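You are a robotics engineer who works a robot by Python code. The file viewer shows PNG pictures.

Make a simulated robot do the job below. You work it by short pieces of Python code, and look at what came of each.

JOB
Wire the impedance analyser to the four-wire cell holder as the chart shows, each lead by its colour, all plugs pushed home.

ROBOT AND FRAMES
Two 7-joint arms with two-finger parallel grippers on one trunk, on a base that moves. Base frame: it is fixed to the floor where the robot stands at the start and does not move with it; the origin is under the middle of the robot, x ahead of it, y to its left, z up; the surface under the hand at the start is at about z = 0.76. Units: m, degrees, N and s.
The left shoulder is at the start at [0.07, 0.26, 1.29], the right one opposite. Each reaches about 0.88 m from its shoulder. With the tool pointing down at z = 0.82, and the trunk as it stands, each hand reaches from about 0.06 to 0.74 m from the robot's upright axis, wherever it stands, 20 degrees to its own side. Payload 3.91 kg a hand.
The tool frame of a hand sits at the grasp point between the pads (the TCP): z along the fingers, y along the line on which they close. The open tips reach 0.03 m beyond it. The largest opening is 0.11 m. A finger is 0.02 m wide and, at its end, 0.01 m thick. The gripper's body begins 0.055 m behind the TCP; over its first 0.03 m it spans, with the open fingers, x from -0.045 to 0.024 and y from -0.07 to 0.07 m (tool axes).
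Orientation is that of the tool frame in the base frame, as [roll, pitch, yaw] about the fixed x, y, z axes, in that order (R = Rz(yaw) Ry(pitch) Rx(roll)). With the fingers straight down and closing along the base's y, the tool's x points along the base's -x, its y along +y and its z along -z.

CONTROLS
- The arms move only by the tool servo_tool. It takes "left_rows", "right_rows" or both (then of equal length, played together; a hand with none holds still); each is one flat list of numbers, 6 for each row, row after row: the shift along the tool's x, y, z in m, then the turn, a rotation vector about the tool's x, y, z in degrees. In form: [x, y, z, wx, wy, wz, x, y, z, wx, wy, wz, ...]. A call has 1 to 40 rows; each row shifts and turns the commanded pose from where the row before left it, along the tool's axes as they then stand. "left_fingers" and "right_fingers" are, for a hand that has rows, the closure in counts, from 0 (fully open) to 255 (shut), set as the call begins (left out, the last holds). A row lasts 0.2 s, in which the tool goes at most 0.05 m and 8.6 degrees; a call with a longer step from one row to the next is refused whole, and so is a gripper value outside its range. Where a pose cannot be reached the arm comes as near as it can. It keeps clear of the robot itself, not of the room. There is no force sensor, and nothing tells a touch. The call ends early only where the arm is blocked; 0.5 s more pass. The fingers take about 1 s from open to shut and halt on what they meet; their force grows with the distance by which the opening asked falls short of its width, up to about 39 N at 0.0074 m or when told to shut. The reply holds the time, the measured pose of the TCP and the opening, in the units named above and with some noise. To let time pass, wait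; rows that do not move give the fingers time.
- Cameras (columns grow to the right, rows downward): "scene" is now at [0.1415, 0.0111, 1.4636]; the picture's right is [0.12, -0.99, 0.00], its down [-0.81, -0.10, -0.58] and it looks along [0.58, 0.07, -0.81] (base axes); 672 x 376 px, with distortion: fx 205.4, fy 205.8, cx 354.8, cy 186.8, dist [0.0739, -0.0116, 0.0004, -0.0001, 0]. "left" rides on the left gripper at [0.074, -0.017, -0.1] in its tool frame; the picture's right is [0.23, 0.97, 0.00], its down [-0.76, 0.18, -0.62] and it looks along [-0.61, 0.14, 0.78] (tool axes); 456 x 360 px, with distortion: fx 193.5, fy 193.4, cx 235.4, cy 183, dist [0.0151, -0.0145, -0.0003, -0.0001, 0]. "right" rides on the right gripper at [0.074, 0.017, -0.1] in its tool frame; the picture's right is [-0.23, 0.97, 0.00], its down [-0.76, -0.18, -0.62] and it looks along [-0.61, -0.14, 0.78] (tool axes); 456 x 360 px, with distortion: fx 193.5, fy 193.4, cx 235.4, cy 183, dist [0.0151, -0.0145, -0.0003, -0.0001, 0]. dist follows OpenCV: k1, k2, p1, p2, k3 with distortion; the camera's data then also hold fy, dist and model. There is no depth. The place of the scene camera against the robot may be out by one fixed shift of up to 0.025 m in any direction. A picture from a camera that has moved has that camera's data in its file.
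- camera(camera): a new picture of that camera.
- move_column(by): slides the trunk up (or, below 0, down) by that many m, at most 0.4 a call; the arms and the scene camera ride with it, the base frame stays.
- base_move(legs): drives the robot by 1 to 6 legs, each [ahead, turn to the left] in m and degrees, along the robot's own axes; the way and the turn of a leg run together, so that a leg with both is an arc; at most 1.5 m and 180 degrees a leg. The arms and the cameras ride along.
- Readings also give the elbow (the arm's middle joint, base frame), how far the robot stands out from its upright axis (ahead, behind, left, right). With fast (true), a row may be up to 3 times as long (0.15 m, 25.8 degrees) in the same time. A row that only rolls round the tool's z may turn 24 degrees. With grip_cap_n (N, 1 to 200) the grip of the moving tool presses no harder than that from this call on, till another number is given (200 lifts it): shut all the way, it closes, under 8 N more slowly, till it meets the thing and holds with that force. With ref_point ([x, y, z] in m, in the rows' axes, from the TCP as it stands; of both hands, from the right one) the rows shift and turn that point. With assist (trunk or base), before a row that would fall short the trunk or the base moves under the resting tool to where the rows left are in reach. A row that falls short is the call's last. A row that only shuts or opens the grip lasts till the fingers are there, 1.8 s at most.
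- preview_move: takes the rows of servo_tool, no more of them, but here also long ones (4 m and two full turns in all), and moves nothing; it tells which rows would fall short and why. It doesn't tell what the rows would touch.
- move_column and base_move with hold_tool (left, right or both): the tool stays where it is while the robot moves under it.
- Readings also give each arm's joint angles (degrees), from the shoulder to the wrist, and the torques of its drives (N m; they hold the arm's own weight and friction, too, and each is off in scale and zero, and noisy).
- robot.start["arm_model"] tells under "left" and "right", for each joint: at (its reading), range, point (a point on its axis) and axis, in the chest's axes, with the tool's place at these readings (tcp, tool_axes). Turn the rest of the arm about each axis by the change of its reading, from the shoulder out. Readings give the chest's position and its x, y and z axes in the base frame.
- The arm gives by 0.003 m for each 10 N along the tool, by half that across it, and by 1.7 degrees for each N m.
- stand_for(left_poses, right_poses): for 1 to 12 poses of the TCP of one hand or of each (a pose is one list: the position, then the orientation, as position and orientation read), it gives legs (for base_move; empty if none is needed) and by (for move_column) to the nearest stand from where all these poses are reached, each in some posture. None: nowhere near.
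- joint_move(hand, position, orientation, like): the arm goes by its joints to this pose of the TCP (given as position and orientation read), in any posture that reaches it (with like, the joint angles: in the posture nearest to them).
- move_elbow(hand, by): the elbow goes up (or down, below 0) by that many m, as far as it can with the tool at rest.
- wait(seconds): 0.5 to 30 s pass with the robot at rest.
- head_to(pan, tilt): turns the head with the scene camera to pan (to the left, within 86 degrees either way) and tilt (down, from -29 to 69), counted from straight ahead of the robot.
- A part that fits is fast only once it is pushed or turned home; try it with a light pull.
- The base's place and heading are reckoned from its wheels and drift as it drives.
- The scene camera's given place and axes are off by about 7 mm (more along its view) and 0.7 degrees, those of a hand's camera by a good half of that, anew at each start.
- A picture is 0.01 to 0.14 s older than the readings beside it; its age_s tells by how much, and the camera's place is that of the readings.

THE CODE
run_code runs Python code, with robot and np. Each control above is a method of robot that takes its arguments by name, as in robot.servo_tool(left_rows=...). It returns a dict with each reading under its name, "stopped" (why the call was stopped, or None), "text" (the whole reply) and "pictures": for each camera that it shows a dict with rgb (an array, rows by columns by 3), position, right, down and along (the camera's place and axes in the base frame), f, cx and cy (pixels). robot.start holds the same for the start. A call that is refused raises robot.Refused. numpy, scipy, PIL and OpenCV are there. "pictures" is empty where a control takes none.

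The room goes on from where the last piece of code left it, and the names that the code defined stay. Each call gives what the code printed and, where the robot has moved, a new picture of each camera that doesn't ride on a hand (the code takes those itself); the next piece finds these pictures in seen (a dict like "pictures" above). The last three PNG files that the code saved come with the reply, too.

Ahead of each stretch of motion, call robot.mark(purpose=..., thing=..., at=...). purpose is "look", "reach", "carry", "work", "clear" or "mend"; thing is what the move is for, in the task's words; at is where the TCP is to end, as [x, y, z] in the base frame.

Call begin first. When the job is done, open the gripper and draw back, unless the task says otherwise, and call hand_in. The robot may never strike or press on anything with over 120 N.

Request:
begin()

```text
The code runs in /workdir/runs/start0.
clock: 0.0
left_position: [0.5255, 0.2646, 1.096]
left_orientation: [179.9, 0.0, 179.9]
left_finger_gap: 0.1098
left_joint angles: [107.2, 35.3, -103.5, 102.5, -83.6, 12.9, 156.3]
left_joint torques: [32.05, -2.15, 10.21, -3.92, -0.07, 0.11, -0.02]
left_elbow: [0.3846, 0.4546, 1.377]
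right_position: [0.3794, -0.077, 1.1185]
right_orientation: [-180.0, 0.0, 180.0]
right_finger_gap: 0.1101
right_joint angles: [106.8, 12.3, -88.5, 127.9, -83.6, 16.0, -153.3]
right_joint torques: [18.33, 1.57, 4.75, -2.0, -0.13, -0.04, 0.2]
right_elbow: [0.4286, -0.31, 1.4007]
trunk travel left (down, up): [-0.8, 0.14]
robot x, y, heading: [-0.0009, -0.001, -0.1]
stands out: [0.576, 0.284, 0.527, 0.377]
chest position: [0.0003, 0.001, 1.2901]
chest axes: [[1.0, 0.0, -0.0002], [0.0, 1.0, -0.0001], [0.0002, 0.0001, 1.0]]
head pan, tilt: [6.8, 54.5]
at 0 s; pictures: scene
```

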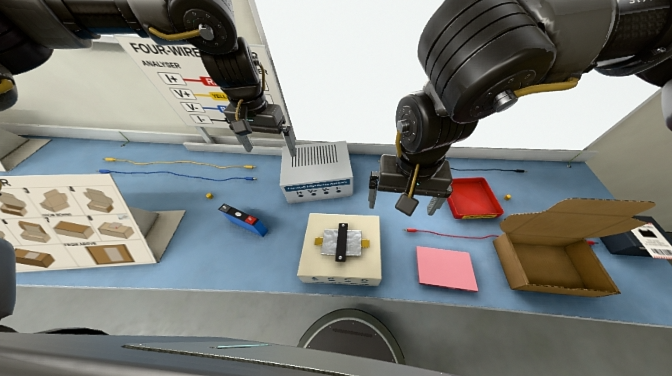

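```python
from PIL import Image
import cv2, json
print({k:v for k,v in robot.start.items() if k not in ('pictures','text')})
def save(p,name,scale=2):
    im=Image.fromarray(p['rgb']); im=im.resize((im.width*scale,im.height*scale),Image.LANCZOS); im.save(name)
P={}
for c in ['scene','left','right']:
    r=robot.camera(camera=c); p=r['pictures'][c]; P[c]=p
    print(c,{k:v for k,v in p.items() if k!='rgb'})
    save(p,c+'.png',3 if c=='scene' else 2)
```

```text
{'stopped': None, 'clock': 0.0, 'left_position': [0.5255, 0.2646, 1.096], 'left_orientation': [179.9, 0.0, 179.9], 'left_finger_gap': 0.1098, 'left_joint angles': [107.2, 35.3, -103.5, 102.5, -83.6, 12.9, 156.3], 'left_joint torques': [32.05, -2.15, 10.21, -3.92, -0.07, 0.11, -0.02], 'left_elbow': [0.3846, 0.4546, 1.377], 'right_position': [0.3794, -0.077, 1.1185], 'right_orientation': [-180.0, 0.0, 180.0], 'right_finger_gap': 0.1101, 'right_joint angles': [106.8, 12.3, -88.5, 127.9, -83.6, 16.0, -153.3], 'right_joint torques': [18.33, 1.57, 4.75, -2.0, -0.13, -0.04, 0.2], 'right_elbow': [0.4286, -0.31, 1.4007], 'trunk travel left (down, up)': [-0.8, 0.14], 'robot x, y, heading': [-0.0009, -0.001, -0.1], 'stands out': [0.576, 0.284, 0.527, 0.377], 'chest position': [0.0003, 0.001, 1.2901], 'chest axes': [[1.0, 0.0, -0.0002], [0.0, 1.0, -0.0001], [0.0002, 0.0001, 1.0]], 'head pan, tilt': [6.8, 54.5], 'arm_model': {'left': {'at': [107.22, 35.31, -103.52, 102.53, -83.65, 12.93, 156.3], 'range': [[-66.0, 170.0], [-23.0, 147.0], [-147.0, 147.0], [2.0, 144.0], [-84.0, 84.0], [-115.0, 115.0], [-172.0, 172.0]], 'point': [[0.0698, 0.1877, 0.0001], [0.0698, 0.26, 0.0001], [0.1582, 0.3256, 0.0276], [0.3835, 0.4541, 0.0898], [0.5092, 0.2575, 0.0717], [0.5251, 0.2644, -0.0038], [0.5251, 0.2644, -0.0588]], 'axis': [[0.0, -1.0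, -0.0001], [-0.2962, -0.0001, 0.9551], [-0.7794, -0.578, -0.2418], [0.159, 0.1908, -0.9687], [-0.8923, -0.3921, -0.2237], [-0.4024, 0.9155, 0.0001], [0.0001, -0.0001, 1.0]], 'slides': [False, False, False, False, False, False, False], 'tcp': [0.5251, 0.2645, -0.1938], 'tool_axes': [[-1.0, -0.0005, 0.0001], [-0.0005, 1.0, 0.0001], [-0.0001, 0.0001, -1.0]]}, 'right': {'at': [106.82, 12.27, -88.53, 127.85, -83.65, 16.01, -153.33], 'range': [[-66.0, 170.0], [-23.0, 147.0], [-147.0, 147.0], [2.0, 144.0], [-84.0, 84.0], [-115.0, 115.0], [-172.0, 172.0]], 'point': [[0.0698, -0.1879, 0.0001], [0.0698, -0.2603, 0.0001], [0.1759, -0.2844, 0.0322], [0.4297, -0.3104, 0.1098], [0.3591, -0.0878, 0.0939], [0.3782, -0.0781, 0.0193], [0.3782, -0.078, -0.0357]], 'axis': [[0.0, -1.0, -0.0001], [0.2896, 0.0001, -0.9572], [0.9353, -0.2125, 0.2829], [-0.2947, -0.0251, 0.9553], [0.8587, 0.4316, 0.2763], [-0.4493, 0.8934, 0.0007], [0.0001, 0.0008, -1.0]], 'slides': [False, False, False, False, False, False, False], 'tcp': [0.3782, -0.0779, -0.1707], 'tool_axes': [[-1.0, -0.0004, -0.0001], [-0.0004, 1.0, 0.0008], [0.0001, 0.0008, -1.0]]}}}
scene {'position': array([0.1415, 0.0111, 1.4636]), 'right': array([ 1.190e-01, -9.929e-01,  1.000e-04]), 'down': array([-0.8082, -0.0969, -0.5809]), 'along': array([ 0.5768,  0.0691, -0.814 ]), 'f': 205.4, 'cx': 354.8, 'cy': 186.8, 'fy': 205.8, 'dist': array([ 0.0739, -0.0116,  0.0004, -0.0001,  0.    ]), 'model': 'radial', 'age_s': 0.029}
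left {'position': array([0.4521, 0.247 , 1.1957]), 'right': array([-2.272e-01,  9.738e-01,  7.000e-04]), 'down': array([0.7622, 0.1773, 0.6225]), 'along': array([ 0.6062,  0.1419, -0.7826]), 'f': 193.5, 'cx': 235.4, 'cy': 183.0, 'fy': 193.4, 'dist': array([ 0.0151, -0.0145, -0.0003, -0.0001,  0.    ]), 'model': 'radial', 'age_s': 0.027}
right {'position': array([ 0.3046, -0.0601,  1.2187]), 'right': array([2.271e-01, 9.738e-01, 1.000e-04]), 'down': array([ 0.761 , -0.1776,  0.6241]), 'along': array([ 0.6077, -0.1417, -0.7814]), 'f': 193.5, 'cx': 235.4, 'cy': 183.0, 'fy': 193.4, 'dist': array([ 0.0151, -0.0145, -0.0003, -0.0001,  0.    ]), 'model': 'radial', 'age_s': 0.018}
at 0 s; pictures: left.png, right.png
```

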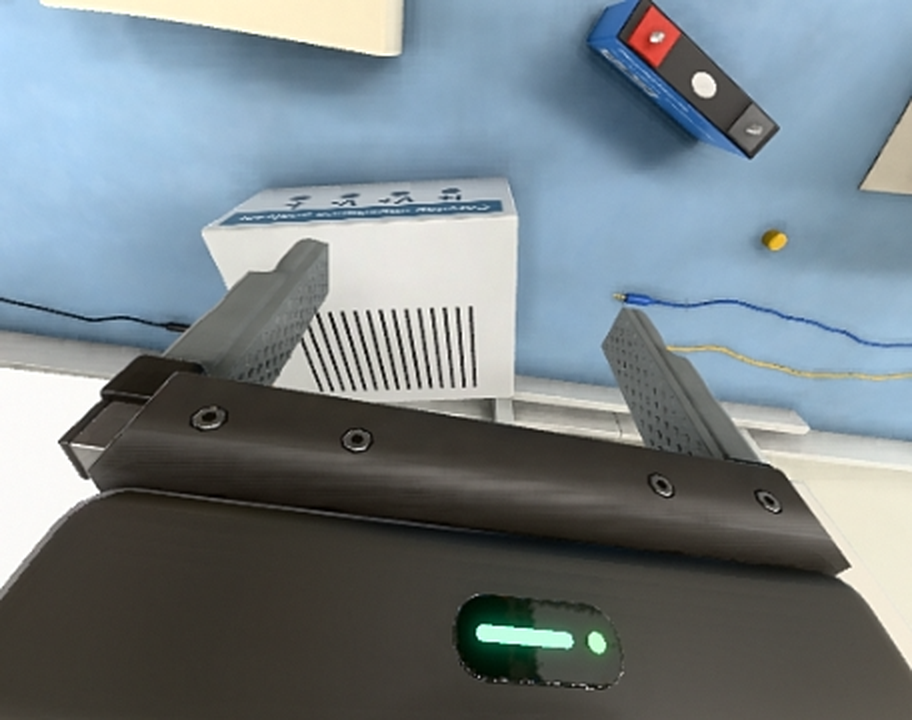

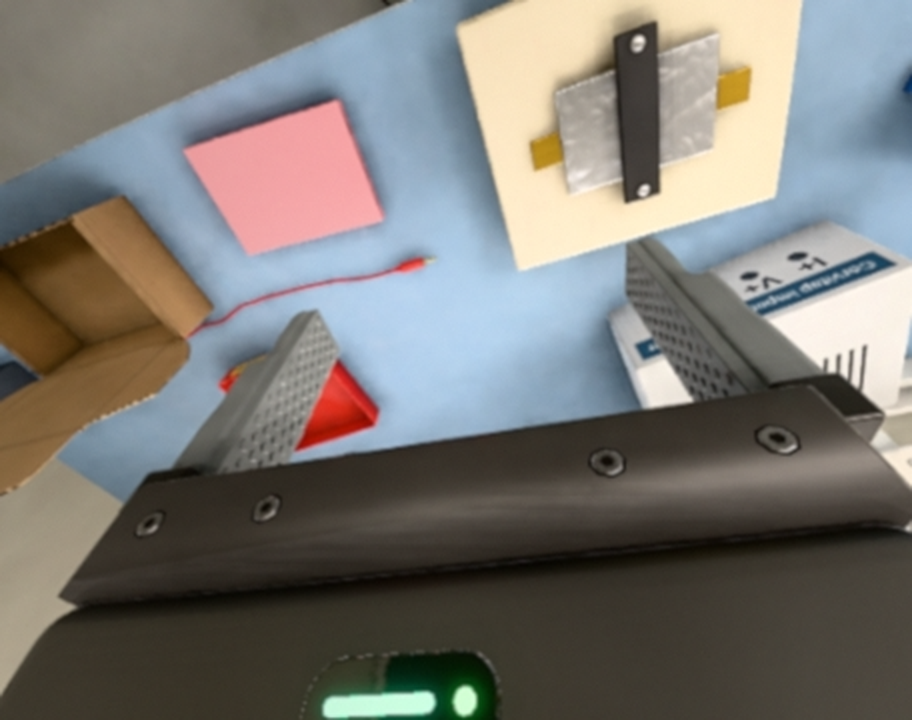

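View /workdir/runs/start0/scene.png

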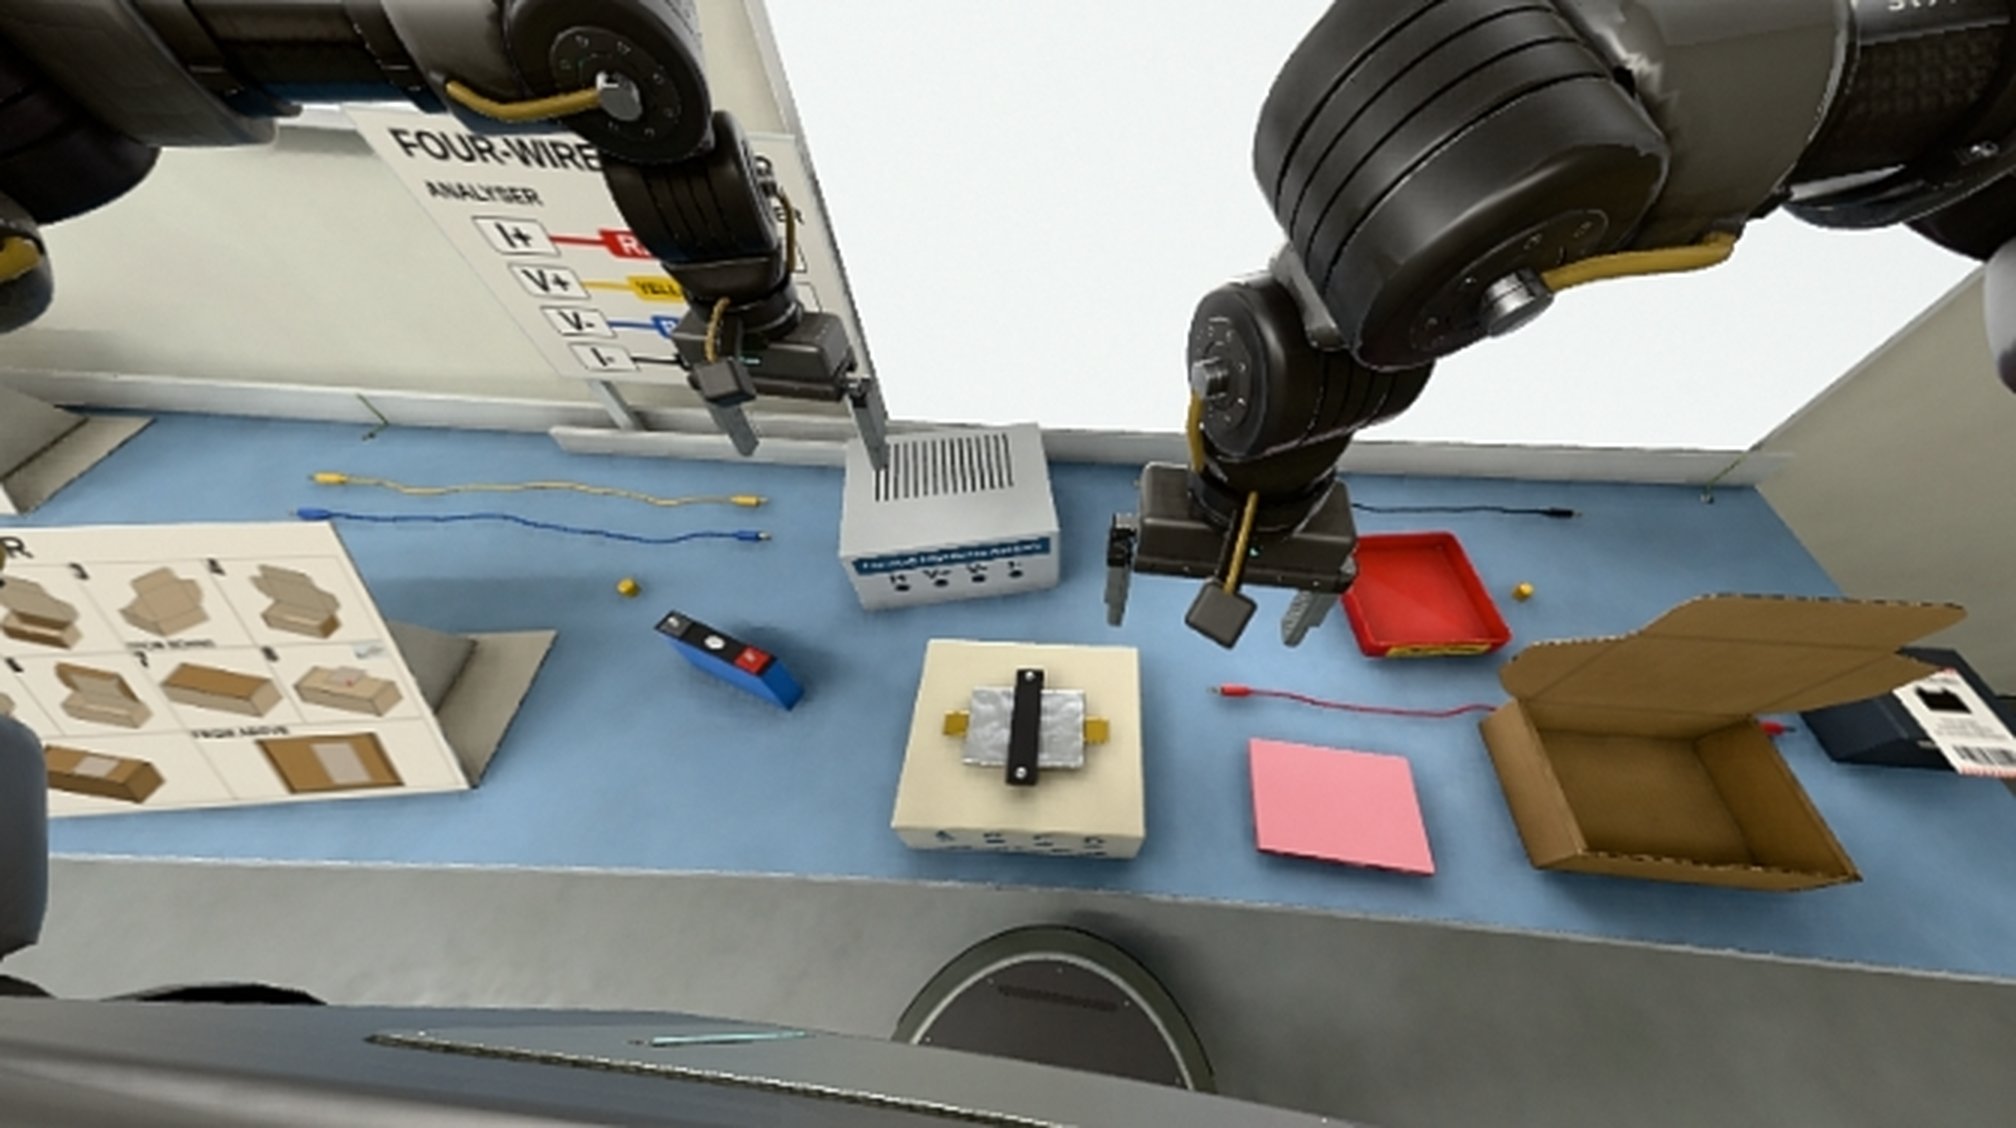

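```python
from scipy.spatial.transform import Rotation as Rot
def Kd(p): return np.array([[p['f'],0,p['cx']],[0,p.get('fy',p['f']),p['cy']],[0,0,1.]]), np.array(p['dist'],float)
def Rc(p):
    M=np.stack([p['right'],p['down'],p['along']],1); u,s,v=np.linalg.svd(M); return u@v
def ray(p,u,v):
    K,d=Kd(p)
    q=cv2.undistortPointsIter(np.array([[[u,v]]],float),K,d,None,None,(3,100,1e-9))[0,0]
    w=Rc(p)@np.array([q[0],q[1],1.]); return np.array(p['position'],float), w/np.linalg.norm(w)
def onz(p,u,v,z):
    o,w=ray(p,u,v); return o+w*(z-o[2])/w[2]
def proj(p,X):
    K,d=Kd(p); X=np.atleast_2d(np.array(X,float)); c=(X-p['position'])@Rc(p)
    return cv2.projectPoints(c,np.zeros(3),np.zeros(3),K,d)[0][:,0]
def tri(obs):
    A=np.zeros((3,3));b=np.zeros(3);rs=[]
    for p,u,v in obs:
        o,w=ray(p,u,v);M=np.eye(3)-np.outer(w,w);A+=M;b+=M@o;rs.append((o,w))
    X=np.linalg.solve(A,b)
    return X,[float(np.linalg.norm(np.cross(X-o,w))) for o,w in rs]
def crop(p,u0,v0,u1,v1,s,name,grid=True,flip=False):
    from PIL import ImageDraw
    im=Image.fromarray(p['rgb'][v0:v1,u0:u1]).resize(((u1-u0)*s,(v1-v0)*s),Image.BICUBIC)
    if grid:
        d=ImageDraw.Draw(im); st=10 if s>=6 else 20
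        for u in range((u0//st+1)*st,u1,st):
            x=(u-u0+.5)*s; d.line([(x,0),(x,8)],fill=(255,0,255)); d.text((x-8,9),str(u),fill=(255,0,255))
        for v in range((v0//st+1)*st,v1,st):
            y=(v-v0+.5)*s; d.line([(0,y),(8,y)],fill=(255,0,255)); d.text((10,y-5),str(v),fill=(255,0,255))
    if flip: im=im.rotate(180)
    im.save(name)
np.set_printoptions(precision=4,suppress=True)
S0=P['scene'];L0=P['left'];R0=P['right']
def s3(u,v): return ((u+.5)/3-.5,(v+.5)/3-.5)
def s2(u,v): return ((u+.5)/2-.5,(v+.5)/2-.5)
for n,(u,v) in dict(yl=(330,479),yr=(745,500),bl=(315,514),br=(748,537),kr=(1560,513),rl=(1235,691),rr=(1772,729),an_bl=(864,610),an_br=(1058,587),h_bl=(905,848),h_br=(1135,858),edgeL=(100,857),edgeR=(1900,962),back=(1200,465),ball=(628,590)).items():
    print(n,onz(S0,*s3(u,v),0.76))
print('blue plug',tri([(S0,*s3(748,537)),(L0,*s2(637,298))]))
print('red plug',tri([(S0,*s3(1235,691)),(R0,*s2(410,265))]))
print('holder corner',tri([(S0,*s3(1138,648)),(R0,*s2(519,270))]))
print('holder corner',tri([(S0,*s3(929,640)),(R0,*s2(777,196)),(L0,*s2(400,54))]))
print('holder corner',tri([(S0,*s3(1144,838)),(R0,*s2(459,27))]))
print('an corner',tri([(S0,*s3(839,556)),(L0,*s2(517,216))]))
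print('an corner',tri([(S0,*s3(1058,530)),(L0,*s2(203,231)),(R0,*s2(610,320))]))
print('I+',tri([(S0,*s3(902,587)),(L0,*s2(451,191)),(R0,*s2(797,256))]))
print('V+',tri([(S0,*s3(941,582)),(L0,*s2(400,194)),(R0,*s2(750,276))]))
crop(S0,270,130,400,300,8,'a.png')
crop(S0,110,20,300,160,6,'b.png')
```

```text
yl [0.6589 1.1344 0.76  ]
yr [0.6943 0.5547 0.76  ]
bl [0.5971 1.104  0.76  ]
br [0.6287 0.5223 0.76  ]
kr [ 0.8083 -0.6193  0.76  ]
rl [ 0.4735 -0.156   0.76  ]
rr [ 0.5076 -0.734   0.76  ]
an_bl [0.5305 0.325  0.76  ]
an_br [0.5964 0.0757 0.76  ]
h_bl [0.258  0.1927 0.76  ]
h_br [ 0.2762 -0.0451  0.76  ]
edgeL [0.1807 0.9576 0.76  ]
edgeR [ 0.2914 -0.7268  0.76  ]
back [ 0.8495 -0.1169  0.76  ]
ball [0.5259 0.637  0.76  ]
blue plug (array([0.6353, 0.5175, 0.7532]), [0.00904232970518469, 0.009042329705184472])
red plug (array([ 0.4811, -0.1694,  0.7565]), [0.012887278456632878, 0.012887278456632891])
holder corner (array([ 0.5833, -0.0458,  0.6346]), [0.0005782568723404862, 0.0005782568723404225])
holder corner (array([0.4632, 0.1994, 0.8355]), [0.008016753320991162, 0.00700249197248802, 0.003038121089956681])
holder corner (array([ 0.2862, -0.058 ,  0.7953]), [0.007924851847569983, 0.007924851847569985])
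an corner (array([0.5301, 0.3095, 0.8915]), [0.009118300212798197, 0.009118300212798412])
an corner (array([0.6015, 0.0569, 0.8532]), [0.025219644483261975, 0.01988514811217555, 0.03705174296335152])
I+ (array([0.5501, 0.2571, 0.8062]), [0.012612660102570311, 0.0064044830927361615, 0.006712436957742183])
V+ (array([0.5628, 0.2101, 0.8081]), [0.012451867505915825, 0.00581316480900649, 0.006973032278493744])
at 0 s; pictures: a.png, b.png
```

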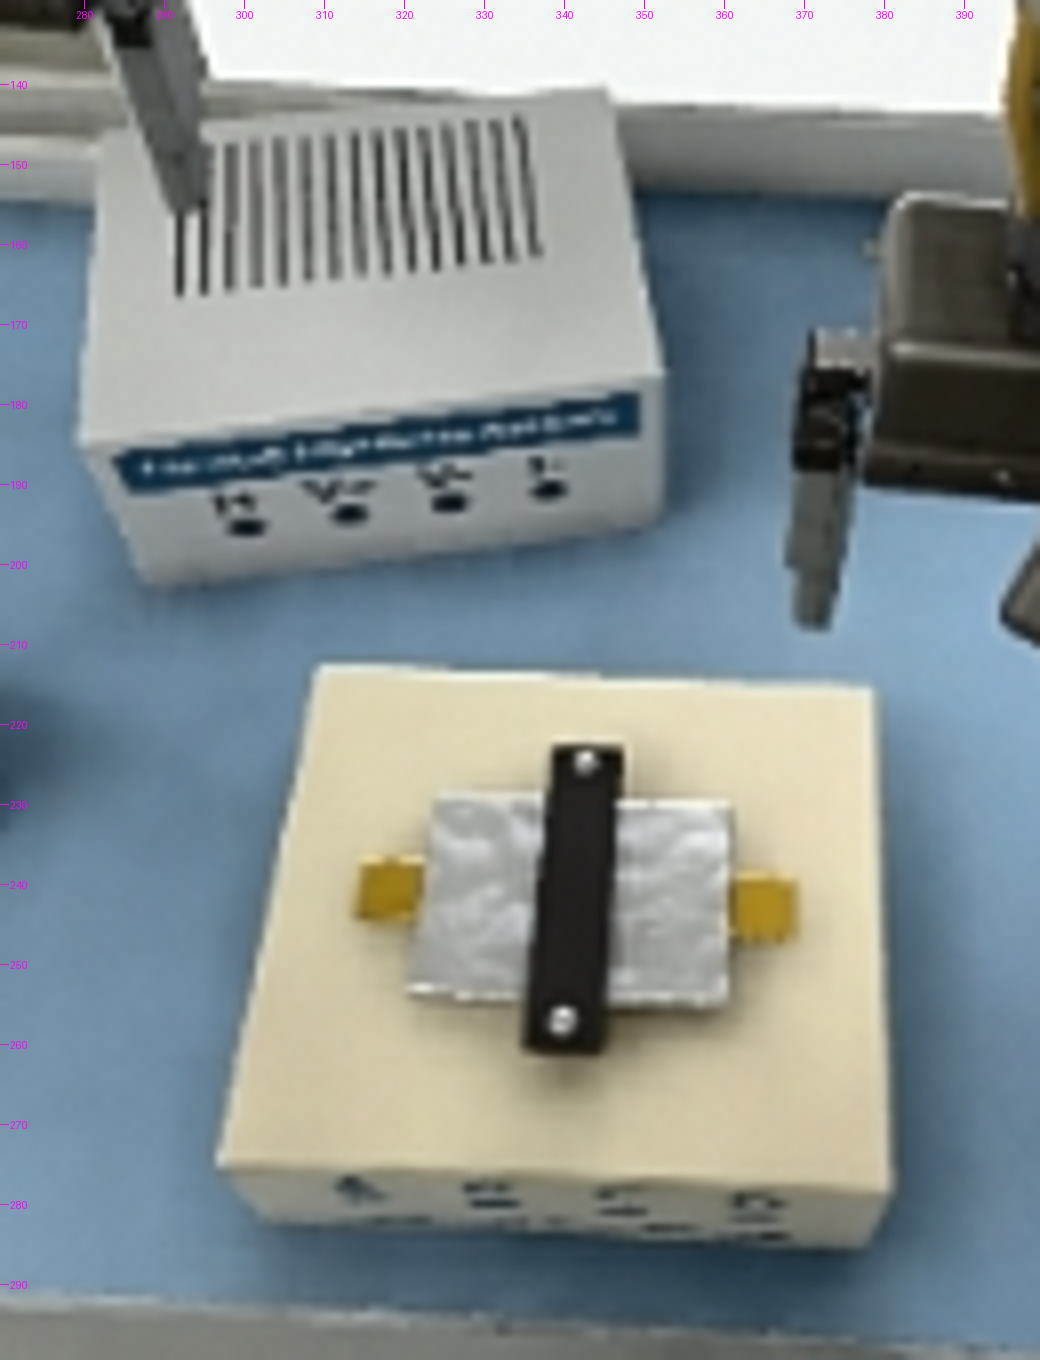

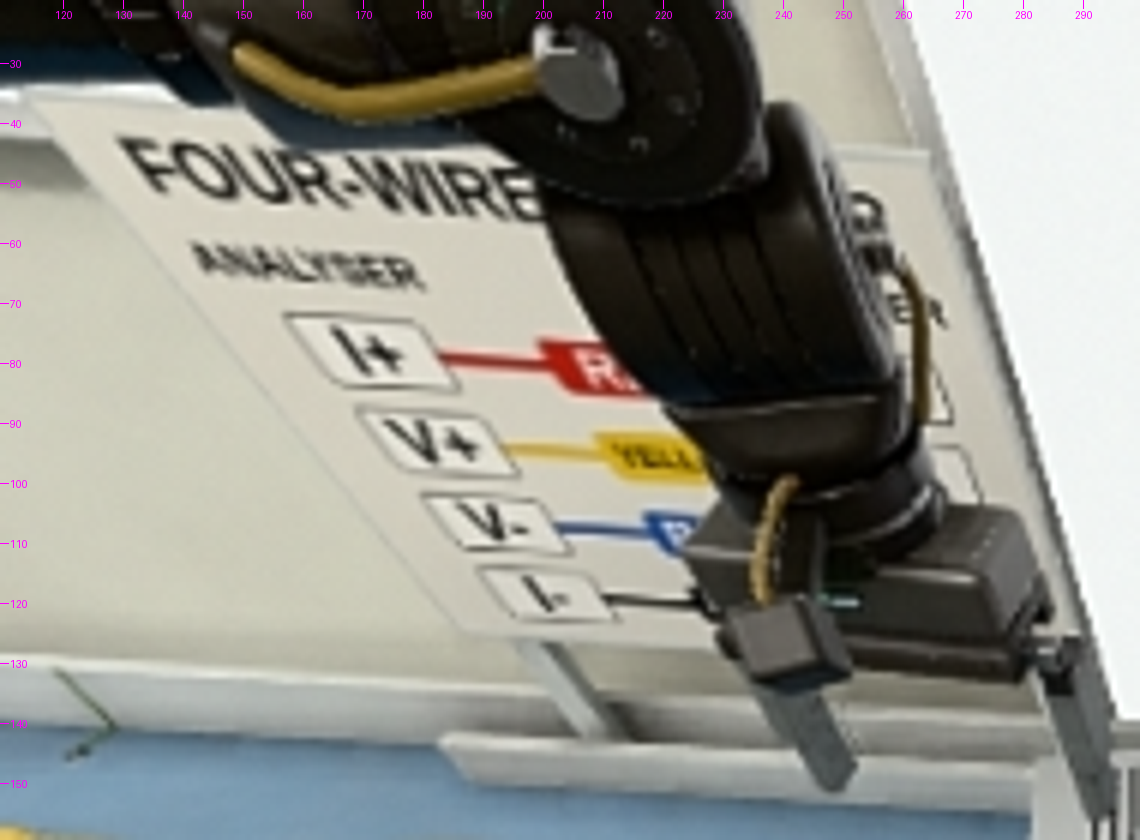

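```python
def snap(c,n=4):
    ps=[];rs=[]
    for i in range(n):
        r=robot.camera(camera=c); ps.append(r['pictures'][c]); rs.append(r)
    p=dict(ps[-1]); p['rgb']=np.clip(np.mean([q['rgb'].astype(float) for q in ps],0)+.5,0,255).astype(np.uint8)
    for k in ['position','right','down','along']: p[k]=np.mean([q[k] for q in ps],0)
    p['cam']=c; p['sd']=np.std([q['position'] for q in ps],0); p['last']=rs[-1]
    return p
S0=snap('scene',6);L0=snap('left',6);R0=snap('right',6)
print(S0['sd'],L0['sd'],R0['sd']); print({k:v for k,v in L0['last'].items() if k not in('pictures',)})
print(L0['position'],R0['position'])
crop(L0,0,0,270,220,5,'a.png')
crop(L0,270,0,456,240,5,'b.png')
crop(R0,180,0,456,220,5,'c.png')
```

```text
[0. 0. 0.] [0. 0. 0.] [0. 0. 0.]
{'stopped': None, 'text': 'taken', 'taken': ''}
[0.4521 0.247  1.1957] [ 0.3046 -0.0601  1.2187]
at 0 s; pictures: a.png, b.png, c.png
```

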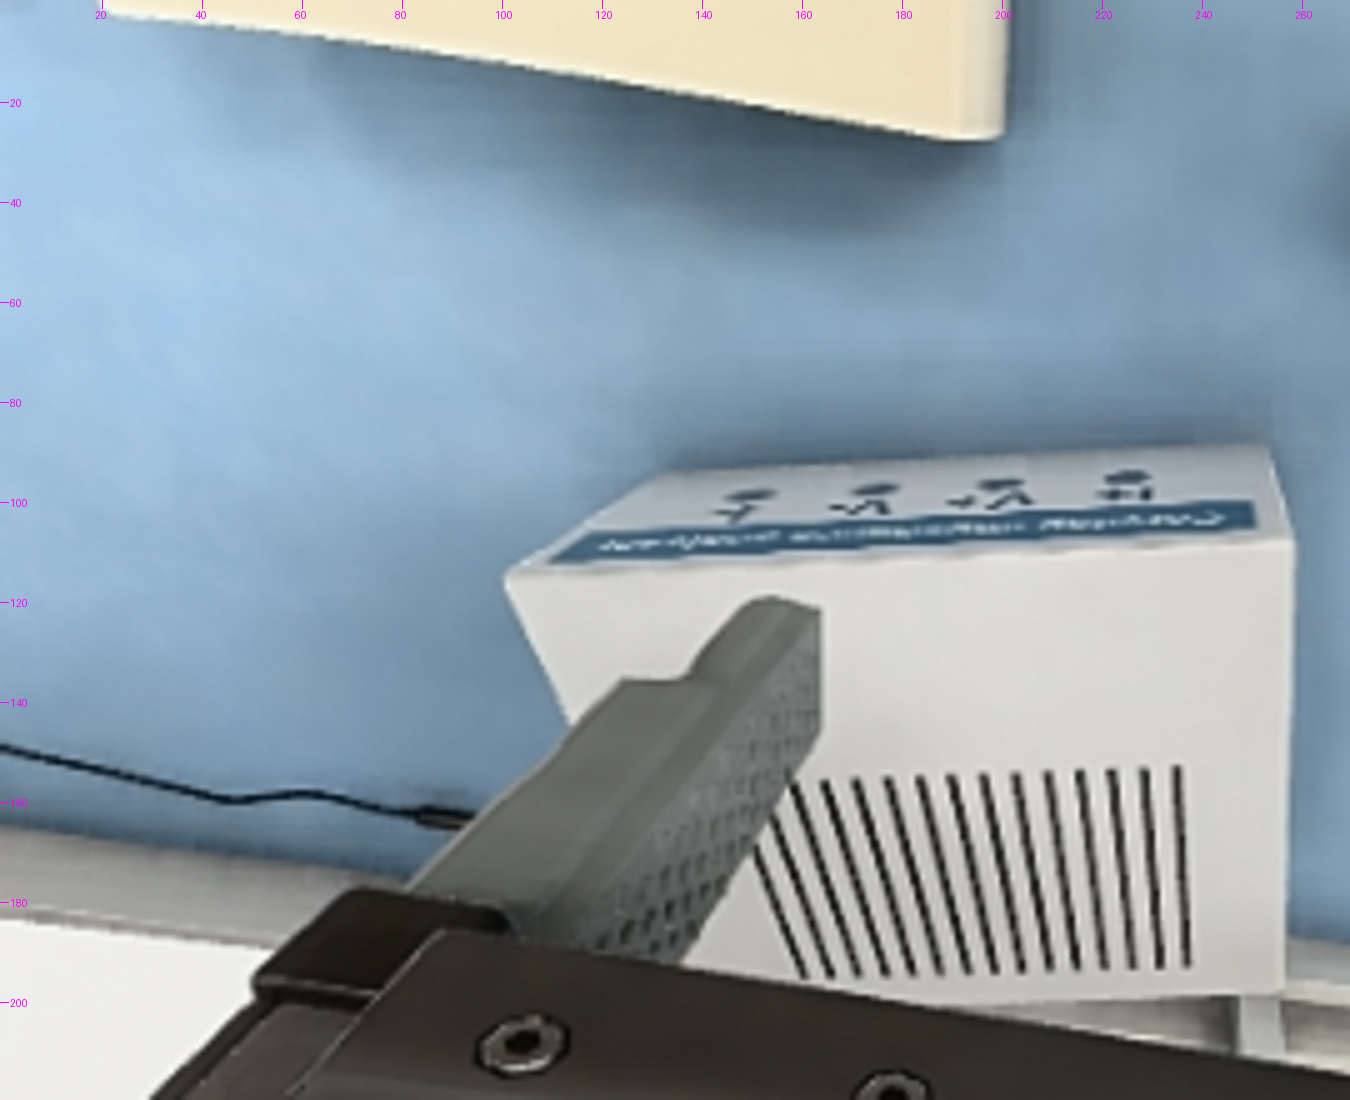

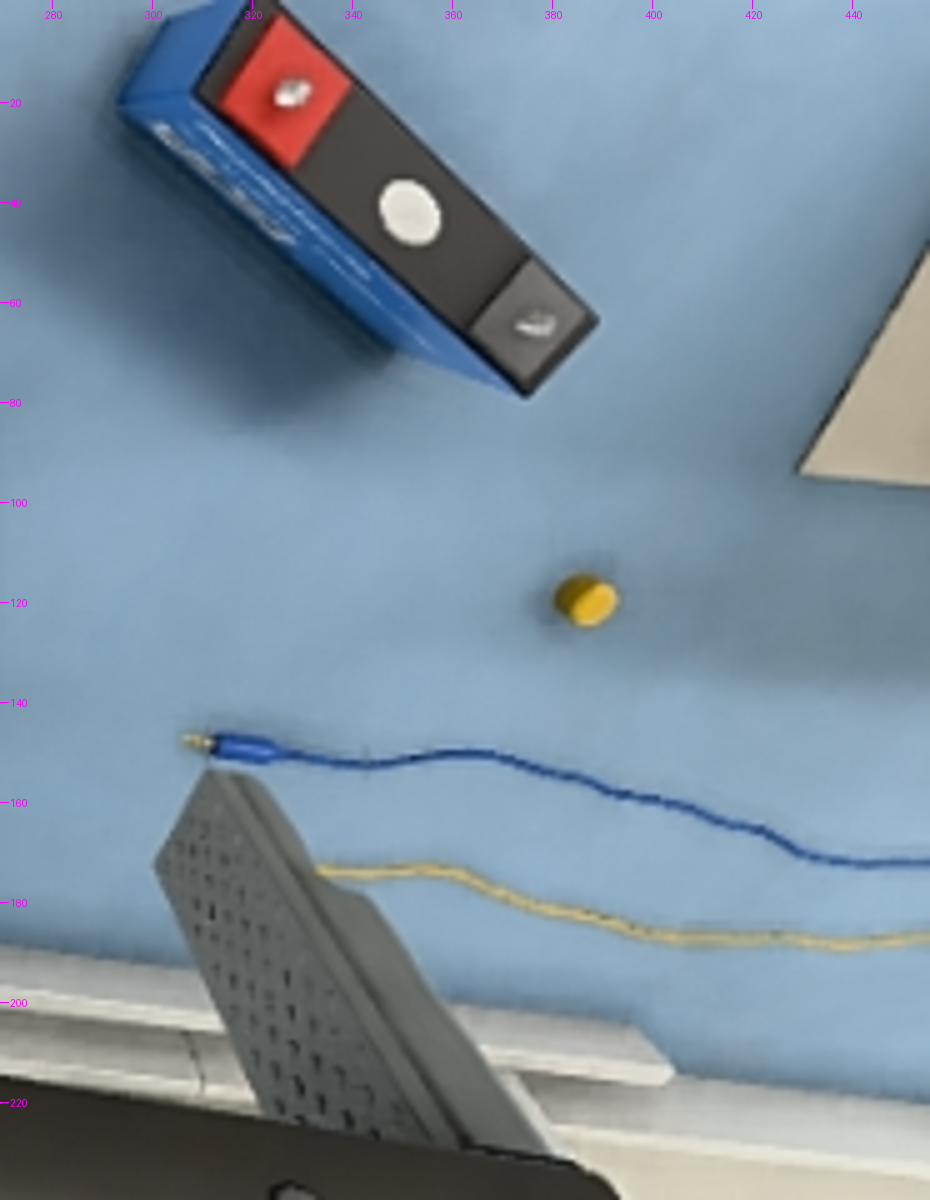

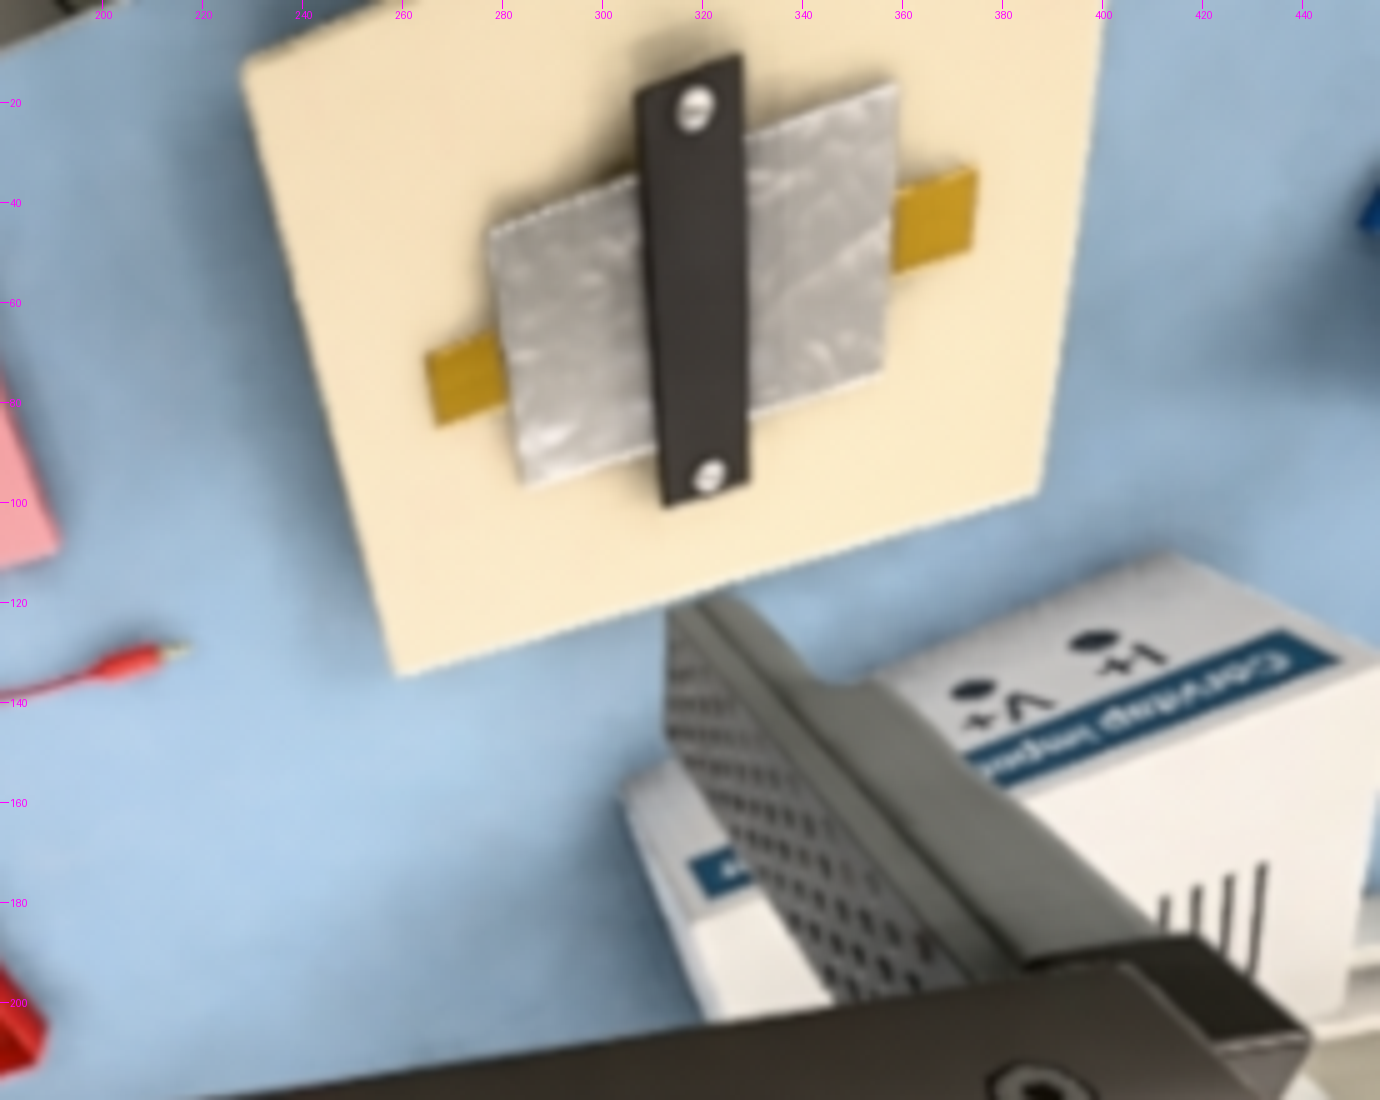

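```python
crop(S0,170,130,310,250,9,'a.png')
crop(S0,370,150,540,300,8,'b.png')
crop(R0,60,30,240,240,6,'c.png')
```

```text
at 0 s; pictures: a.png, b.png, c.png
```

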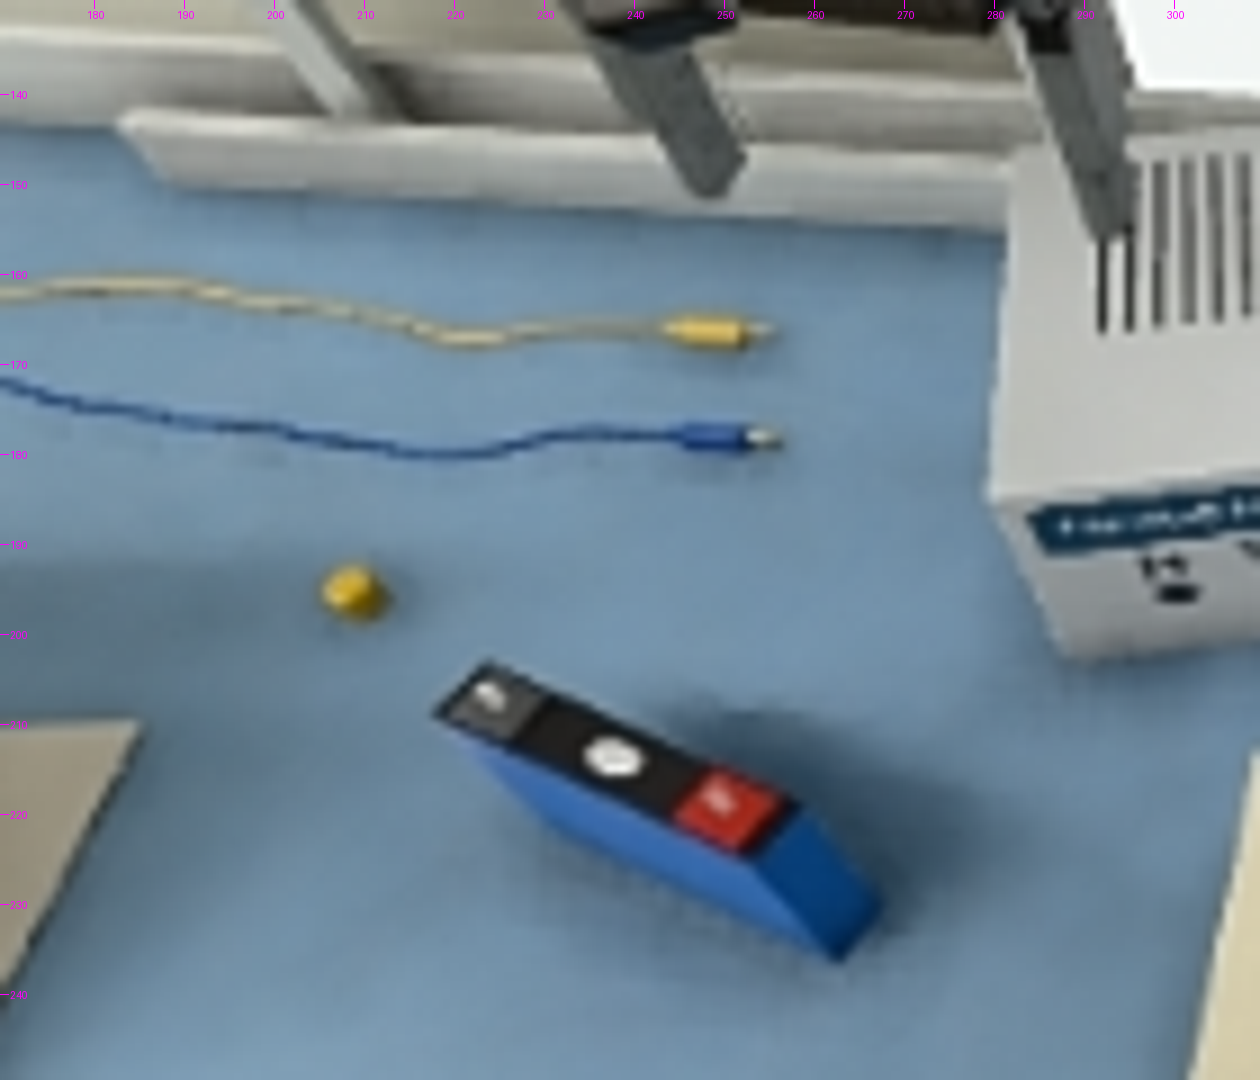

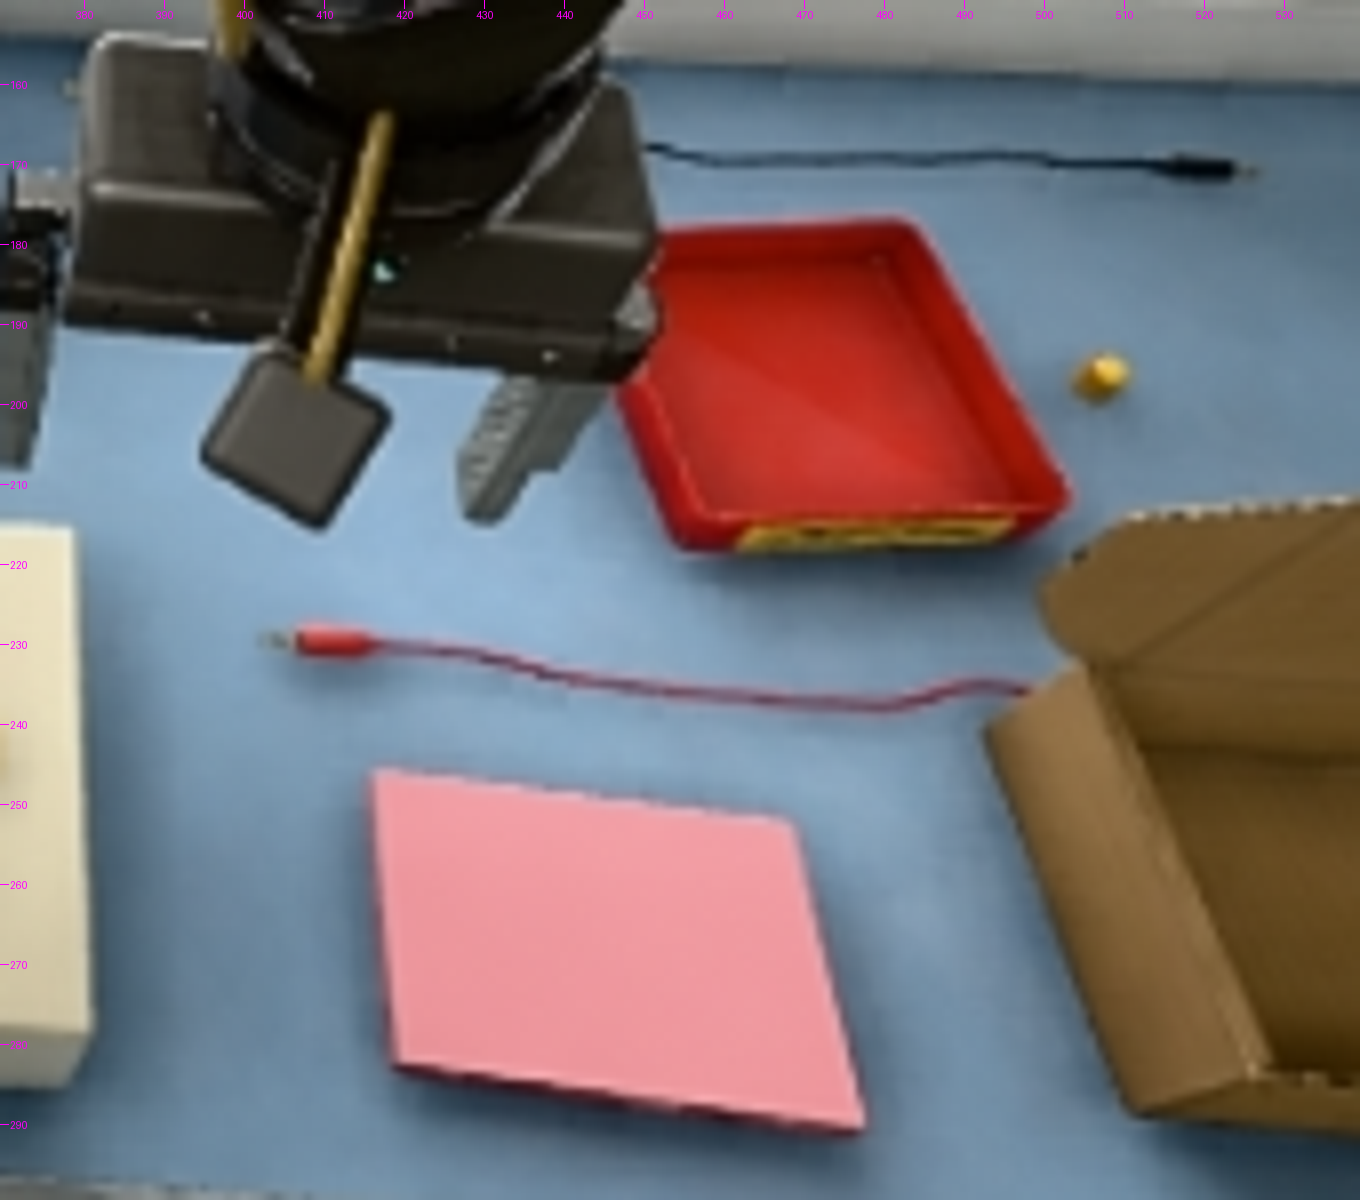

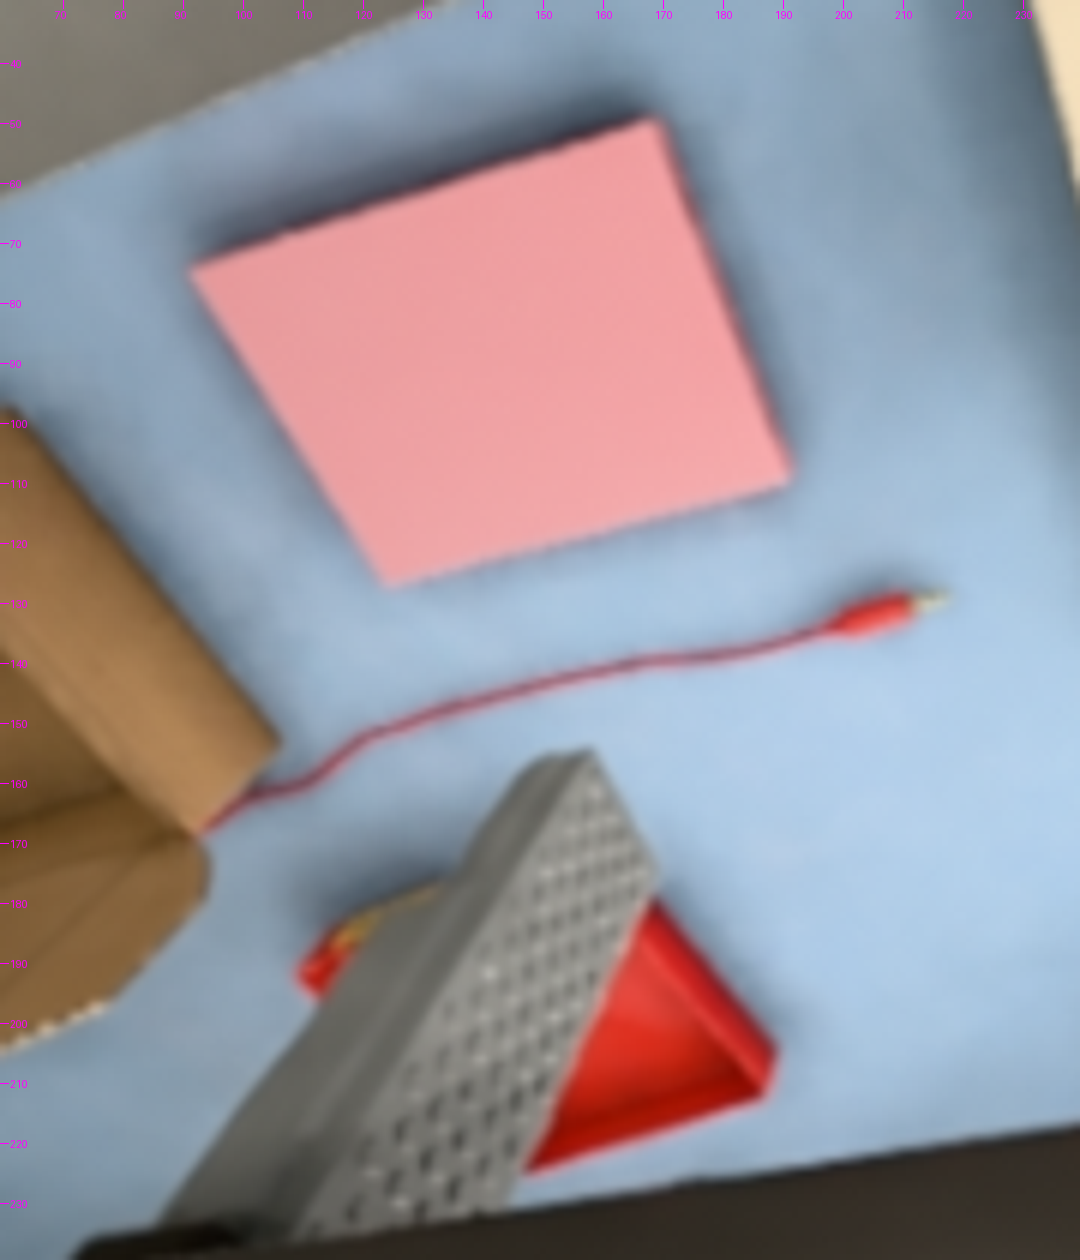

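```python
from scipy.optimize import least_squares
def cv(u0,v0,s): return lambda x,y:(u0+x/s-.5,v0+y/s-.5)
def Rpy(o): return Rot.from_euler('xyz',o,degrees=True).as_matrix()
VIEWS={'S0':S0,'L0':L0,'R0':R0}
OBS=[]
def add(view,f,sig=0.5,**pts):
    for n,xy in pts.items(): OBS.append((view,n,np.array(f(*xy)),sig))
add('S0',cv(270,130,8),Ip=(246,526),Vp=(350,513),Vm=(450,502),Im=(548,489),hbl=(318,664),hbr=(874,688),hfr=(891,1190),scb=(585,762),scf=(563,1020),tabl=(390,890),tabr=(762,907),vent=(180,294),llt=(111,453),llb=(130,494),lrt=(641,392),lrb=(638,436))
add('L0',cv(0,0,5),Im=(752,495),Vm=(877,489),Vp=(1002,484),Ip=(1127,477),llb=(1254,500),llt=(1256,529),lrb=(592,531),lrt=(548,564),vent=(1178,767))
add('R0',cv(180,0,5),Ip=(1093,641),Vp=(972,690),scf=(695,108),scb=(709,477),tabl=(935,219),tabr=(465,378),hbl=(1040,492),hbr=(397,677),hfr=(241,68),llb=(1284,628),llt=(1342,661),lrb=(687,861),lrt=(707,899),vent=(1263,864))
add('S0',cv(170,130,9),cap=(353,592),disc=(613,757),tr=(717,797),tb=(488,693),stand=(141,721),bc=(715,437),bt=(780,438),b1=(488,660),b2=(432,713),b3=(800,805))
add('L0',cv(270,0,5),cap=(586,600),disc=(410,212),tr=(293,93),tb=(536,324),stand=(797,473),bc=(243,747),bt=(183,739),b1=(526,399),b2=(600,321),b3=(192,93))
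add('S0',cv(370,150,8),p1=(371,768),p2=(794,821),p3=(866,1130),p4=(394,1063),rc=(335,641),rt=(262,638))
add('R0',cv(60,30,6),p1=(794,478),p2=(385,589),p3=(188,270),p4=(659,116),rc=(875,613),rt=(948,598))
# nominal hand cameras in tool frame
def nomcam(h):
    s=-1 if h=='left' else 1
    Rt=Rpy(robot.start[h+'_orientation']); 
    p=L0 if h=='left' else R0
    return Rt.T@(p['position']-np.array(robot.start[h+'_position'])), Rt.T@Rc(p)
for h in ['left','right']: print(nomcam(h))
FING={'left':[((1,-1),cv(0,0,5)(822,608)),((-1,-1),cv(0,0,5)(822,738)),((1,1),cv(270,0,5)(210,769)),((-1,1),cv(270,0,5)(153,865))],
      'right':[((1,1),cv(180,0,5)(667,606)),((-1,1),cv(180,0,5)(667,738)),((1,-1),cv(60,30,6)(592,748)),((-1,-1),cv(60,30,6)(660,868))]}
def corr(p,d):
    q=dict(p); R=Rc(p); q['position']=p['position']+R@d[:3]; R2=R@Rot.from_rotvec(d[3:]).as_matrix()
    q['right'],q['down'],q['along']=R2.T; return q
def toolcam(h,d):
    t,R=nomcam(h); p=dict(L0 if h=='left' else R0); p['position']=t; p['right'],p['down'],p['along']=R.T; return corr(p,d)
for h in FING:
    c=toolcam(h,np.zeros(6))
    for (sx,sy),uv in FING[h]: print(h,proj(c,[sx*.01,sy*.055,.03])[0],np.array(uv))
names=sorted({o[1] for o in OBS}); 
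X0=np.array([tri([(VIEWS[v],*uv) for v,n,uv,s in OBS if n==k])[0] for k in names])
ci={'scene':0,'left':1,'right':2}
def res(x):
    D=x[:18].reshape(3,6); X=dict(zip(names,x[20:].reshape(-1,3))); r=[]
    V={k:corr(v,D[ci[v['cam']]]) for k,v in VIEWS.items()}
    for v,n,uv,s in OBS: r+=list((proj(V[v],X[n])[0]-uv)/s)
    for h in FING:
        c=toolcam(h,D[ci[h]])
        for (sx,sy),uv in FING[h]: r+=list((proj(c,[sx*x[18],sy*.055,x[19]])[0]-uv)/1.0)
    r+=list(D[0]/np.array([.015]*3+[.012]*3))+list(D[1]/np.array([.003]*3+[.006]*3))+list(D[2]/np.array([.003]*3+[.006]*3))
    r+=[(x[18]-.01)/.002,(x[19]-.03)/.002]
    for a,b in [('Ip','Vp'),('Ip','Vm'),('Ip','Im'),('hbl','hbr'),('hbl','hfr'),('p1','p2'),('p1','p3'),('p1','p4'),('bc','rc'),('llt','lrt'),('llb','lrb'),('scb','scf')]: r.append((X[a][2]-X[b][2])/.001)
    return np.array(r)
sol=least_squares(res,np.r_[np.zeros(18),.01,.03,X0.ravel()],x_scale=.01)
D=sol.x[:18].reshape(3,6); print(D,sol.x[18:20],np.sqrt(np.mean(sol.fun**2)))
X=dict(zip(names,sol.x[20:].reshape(-1,3)))
for k in names: print(k,X[k])
```

```text
(array([ 0.0734, -0.0176, -0.0997]), array([[ 0.2289, -0.7619, -0.6059],
       [ 0.9735,  0.1798,  0.1416],
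       [ 0.001 , -0.6222,  0.7828]]))
(array([ 0.0748,  0.0169, -0.1002]), array([[-0.2272, -0.761 , -0.6077],
       [ 0.9739, -0.1776, -0.1417],
       [-0.0001, -0.624 ,  0.7814]]))
left [162.1453 126.557 ] [163.9 121.1]
left [162.1876 151.3779] [163.9 147.1]
left [308.0049 157.967 ] [311.5 153.3]
left [297.0784 178.0309] [300.1 172.5]
right [309.4685 127.6819] [312.9 120.7]
right [309.2979 152.2092] [312.9 147.1]
right [164.5115 158.4342] [158.1667 154.1667]
right [175.2135 178.3107] [169.5    174.1667]
[[ 0.0178 -0.0067 -0.001   0.005   0.0057 -0.0071]
 [-0.0014  0.0034  0.0005 -0.0055 -0.0035  0.0008]
 [ 0.0016  0.0032  0.0081  0.0022 -0.0014 -0.0041]] [0.0098 0.0289] 0.373773811118185
Im [0.5979 0.1091 0.8029]
Ip [0.5587 0.249  0.8028]
Vm [0.5847 0.1559 0.8028]
Vp [0.5722 0.2023 0.8026]
b1 [0.4692 0.4793 0.8483]
b2 [0.4448 0.487  0.8491]
b3 [0.4239 0.3406 0.8482]
bc [0.6408 0.501  0.7651]
bt [0.6416 0.4681 0.7689]
cap [0.5377 0.6149 0.7659]
disc [0.4341 0.4135 0.8501]
hbl [0.47   0.1854 0.8414]
hbr [ 0.4887 -0.0527  0.8414]
hfr [ 0.2924 -0.0684  0.8414]
llb [0.5461 0.2933 0.8414]
llt [0.547  0.2927 0.8707]
lrb [0.6098 0.0659 0.8412]
lrt [0.6113 0.0651 0.8705]
p1 [ 0.429  -0.1904  0.7664]
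p2 [ 0.433  -0.3654  0.7664]
p3 [ 0.3166 -0.3662  0.7664]
p4 [ 0.3132 -0.1916  0.7664]
rc [ 0.4874 -0.1782  0.7651]
rt [ 0.4992 -0.1524  0.7355]
scb [0.4324 0.0627 0.8572]
scf [0.3302 0.0548 0.8572]
stand [0.47   0.6687 0.7612]
tabl [0.374  0.1305 0.8477]
tabr [ 0.3861 -0.0142  0.8437]
tb [0.4503 0.4628 0.8582]
tr [0.4187 0.3638 0.8594]
vent [0.6322 0.2859 0.883 ]
at 0 s; pictures: none, as the robot has not moved
```

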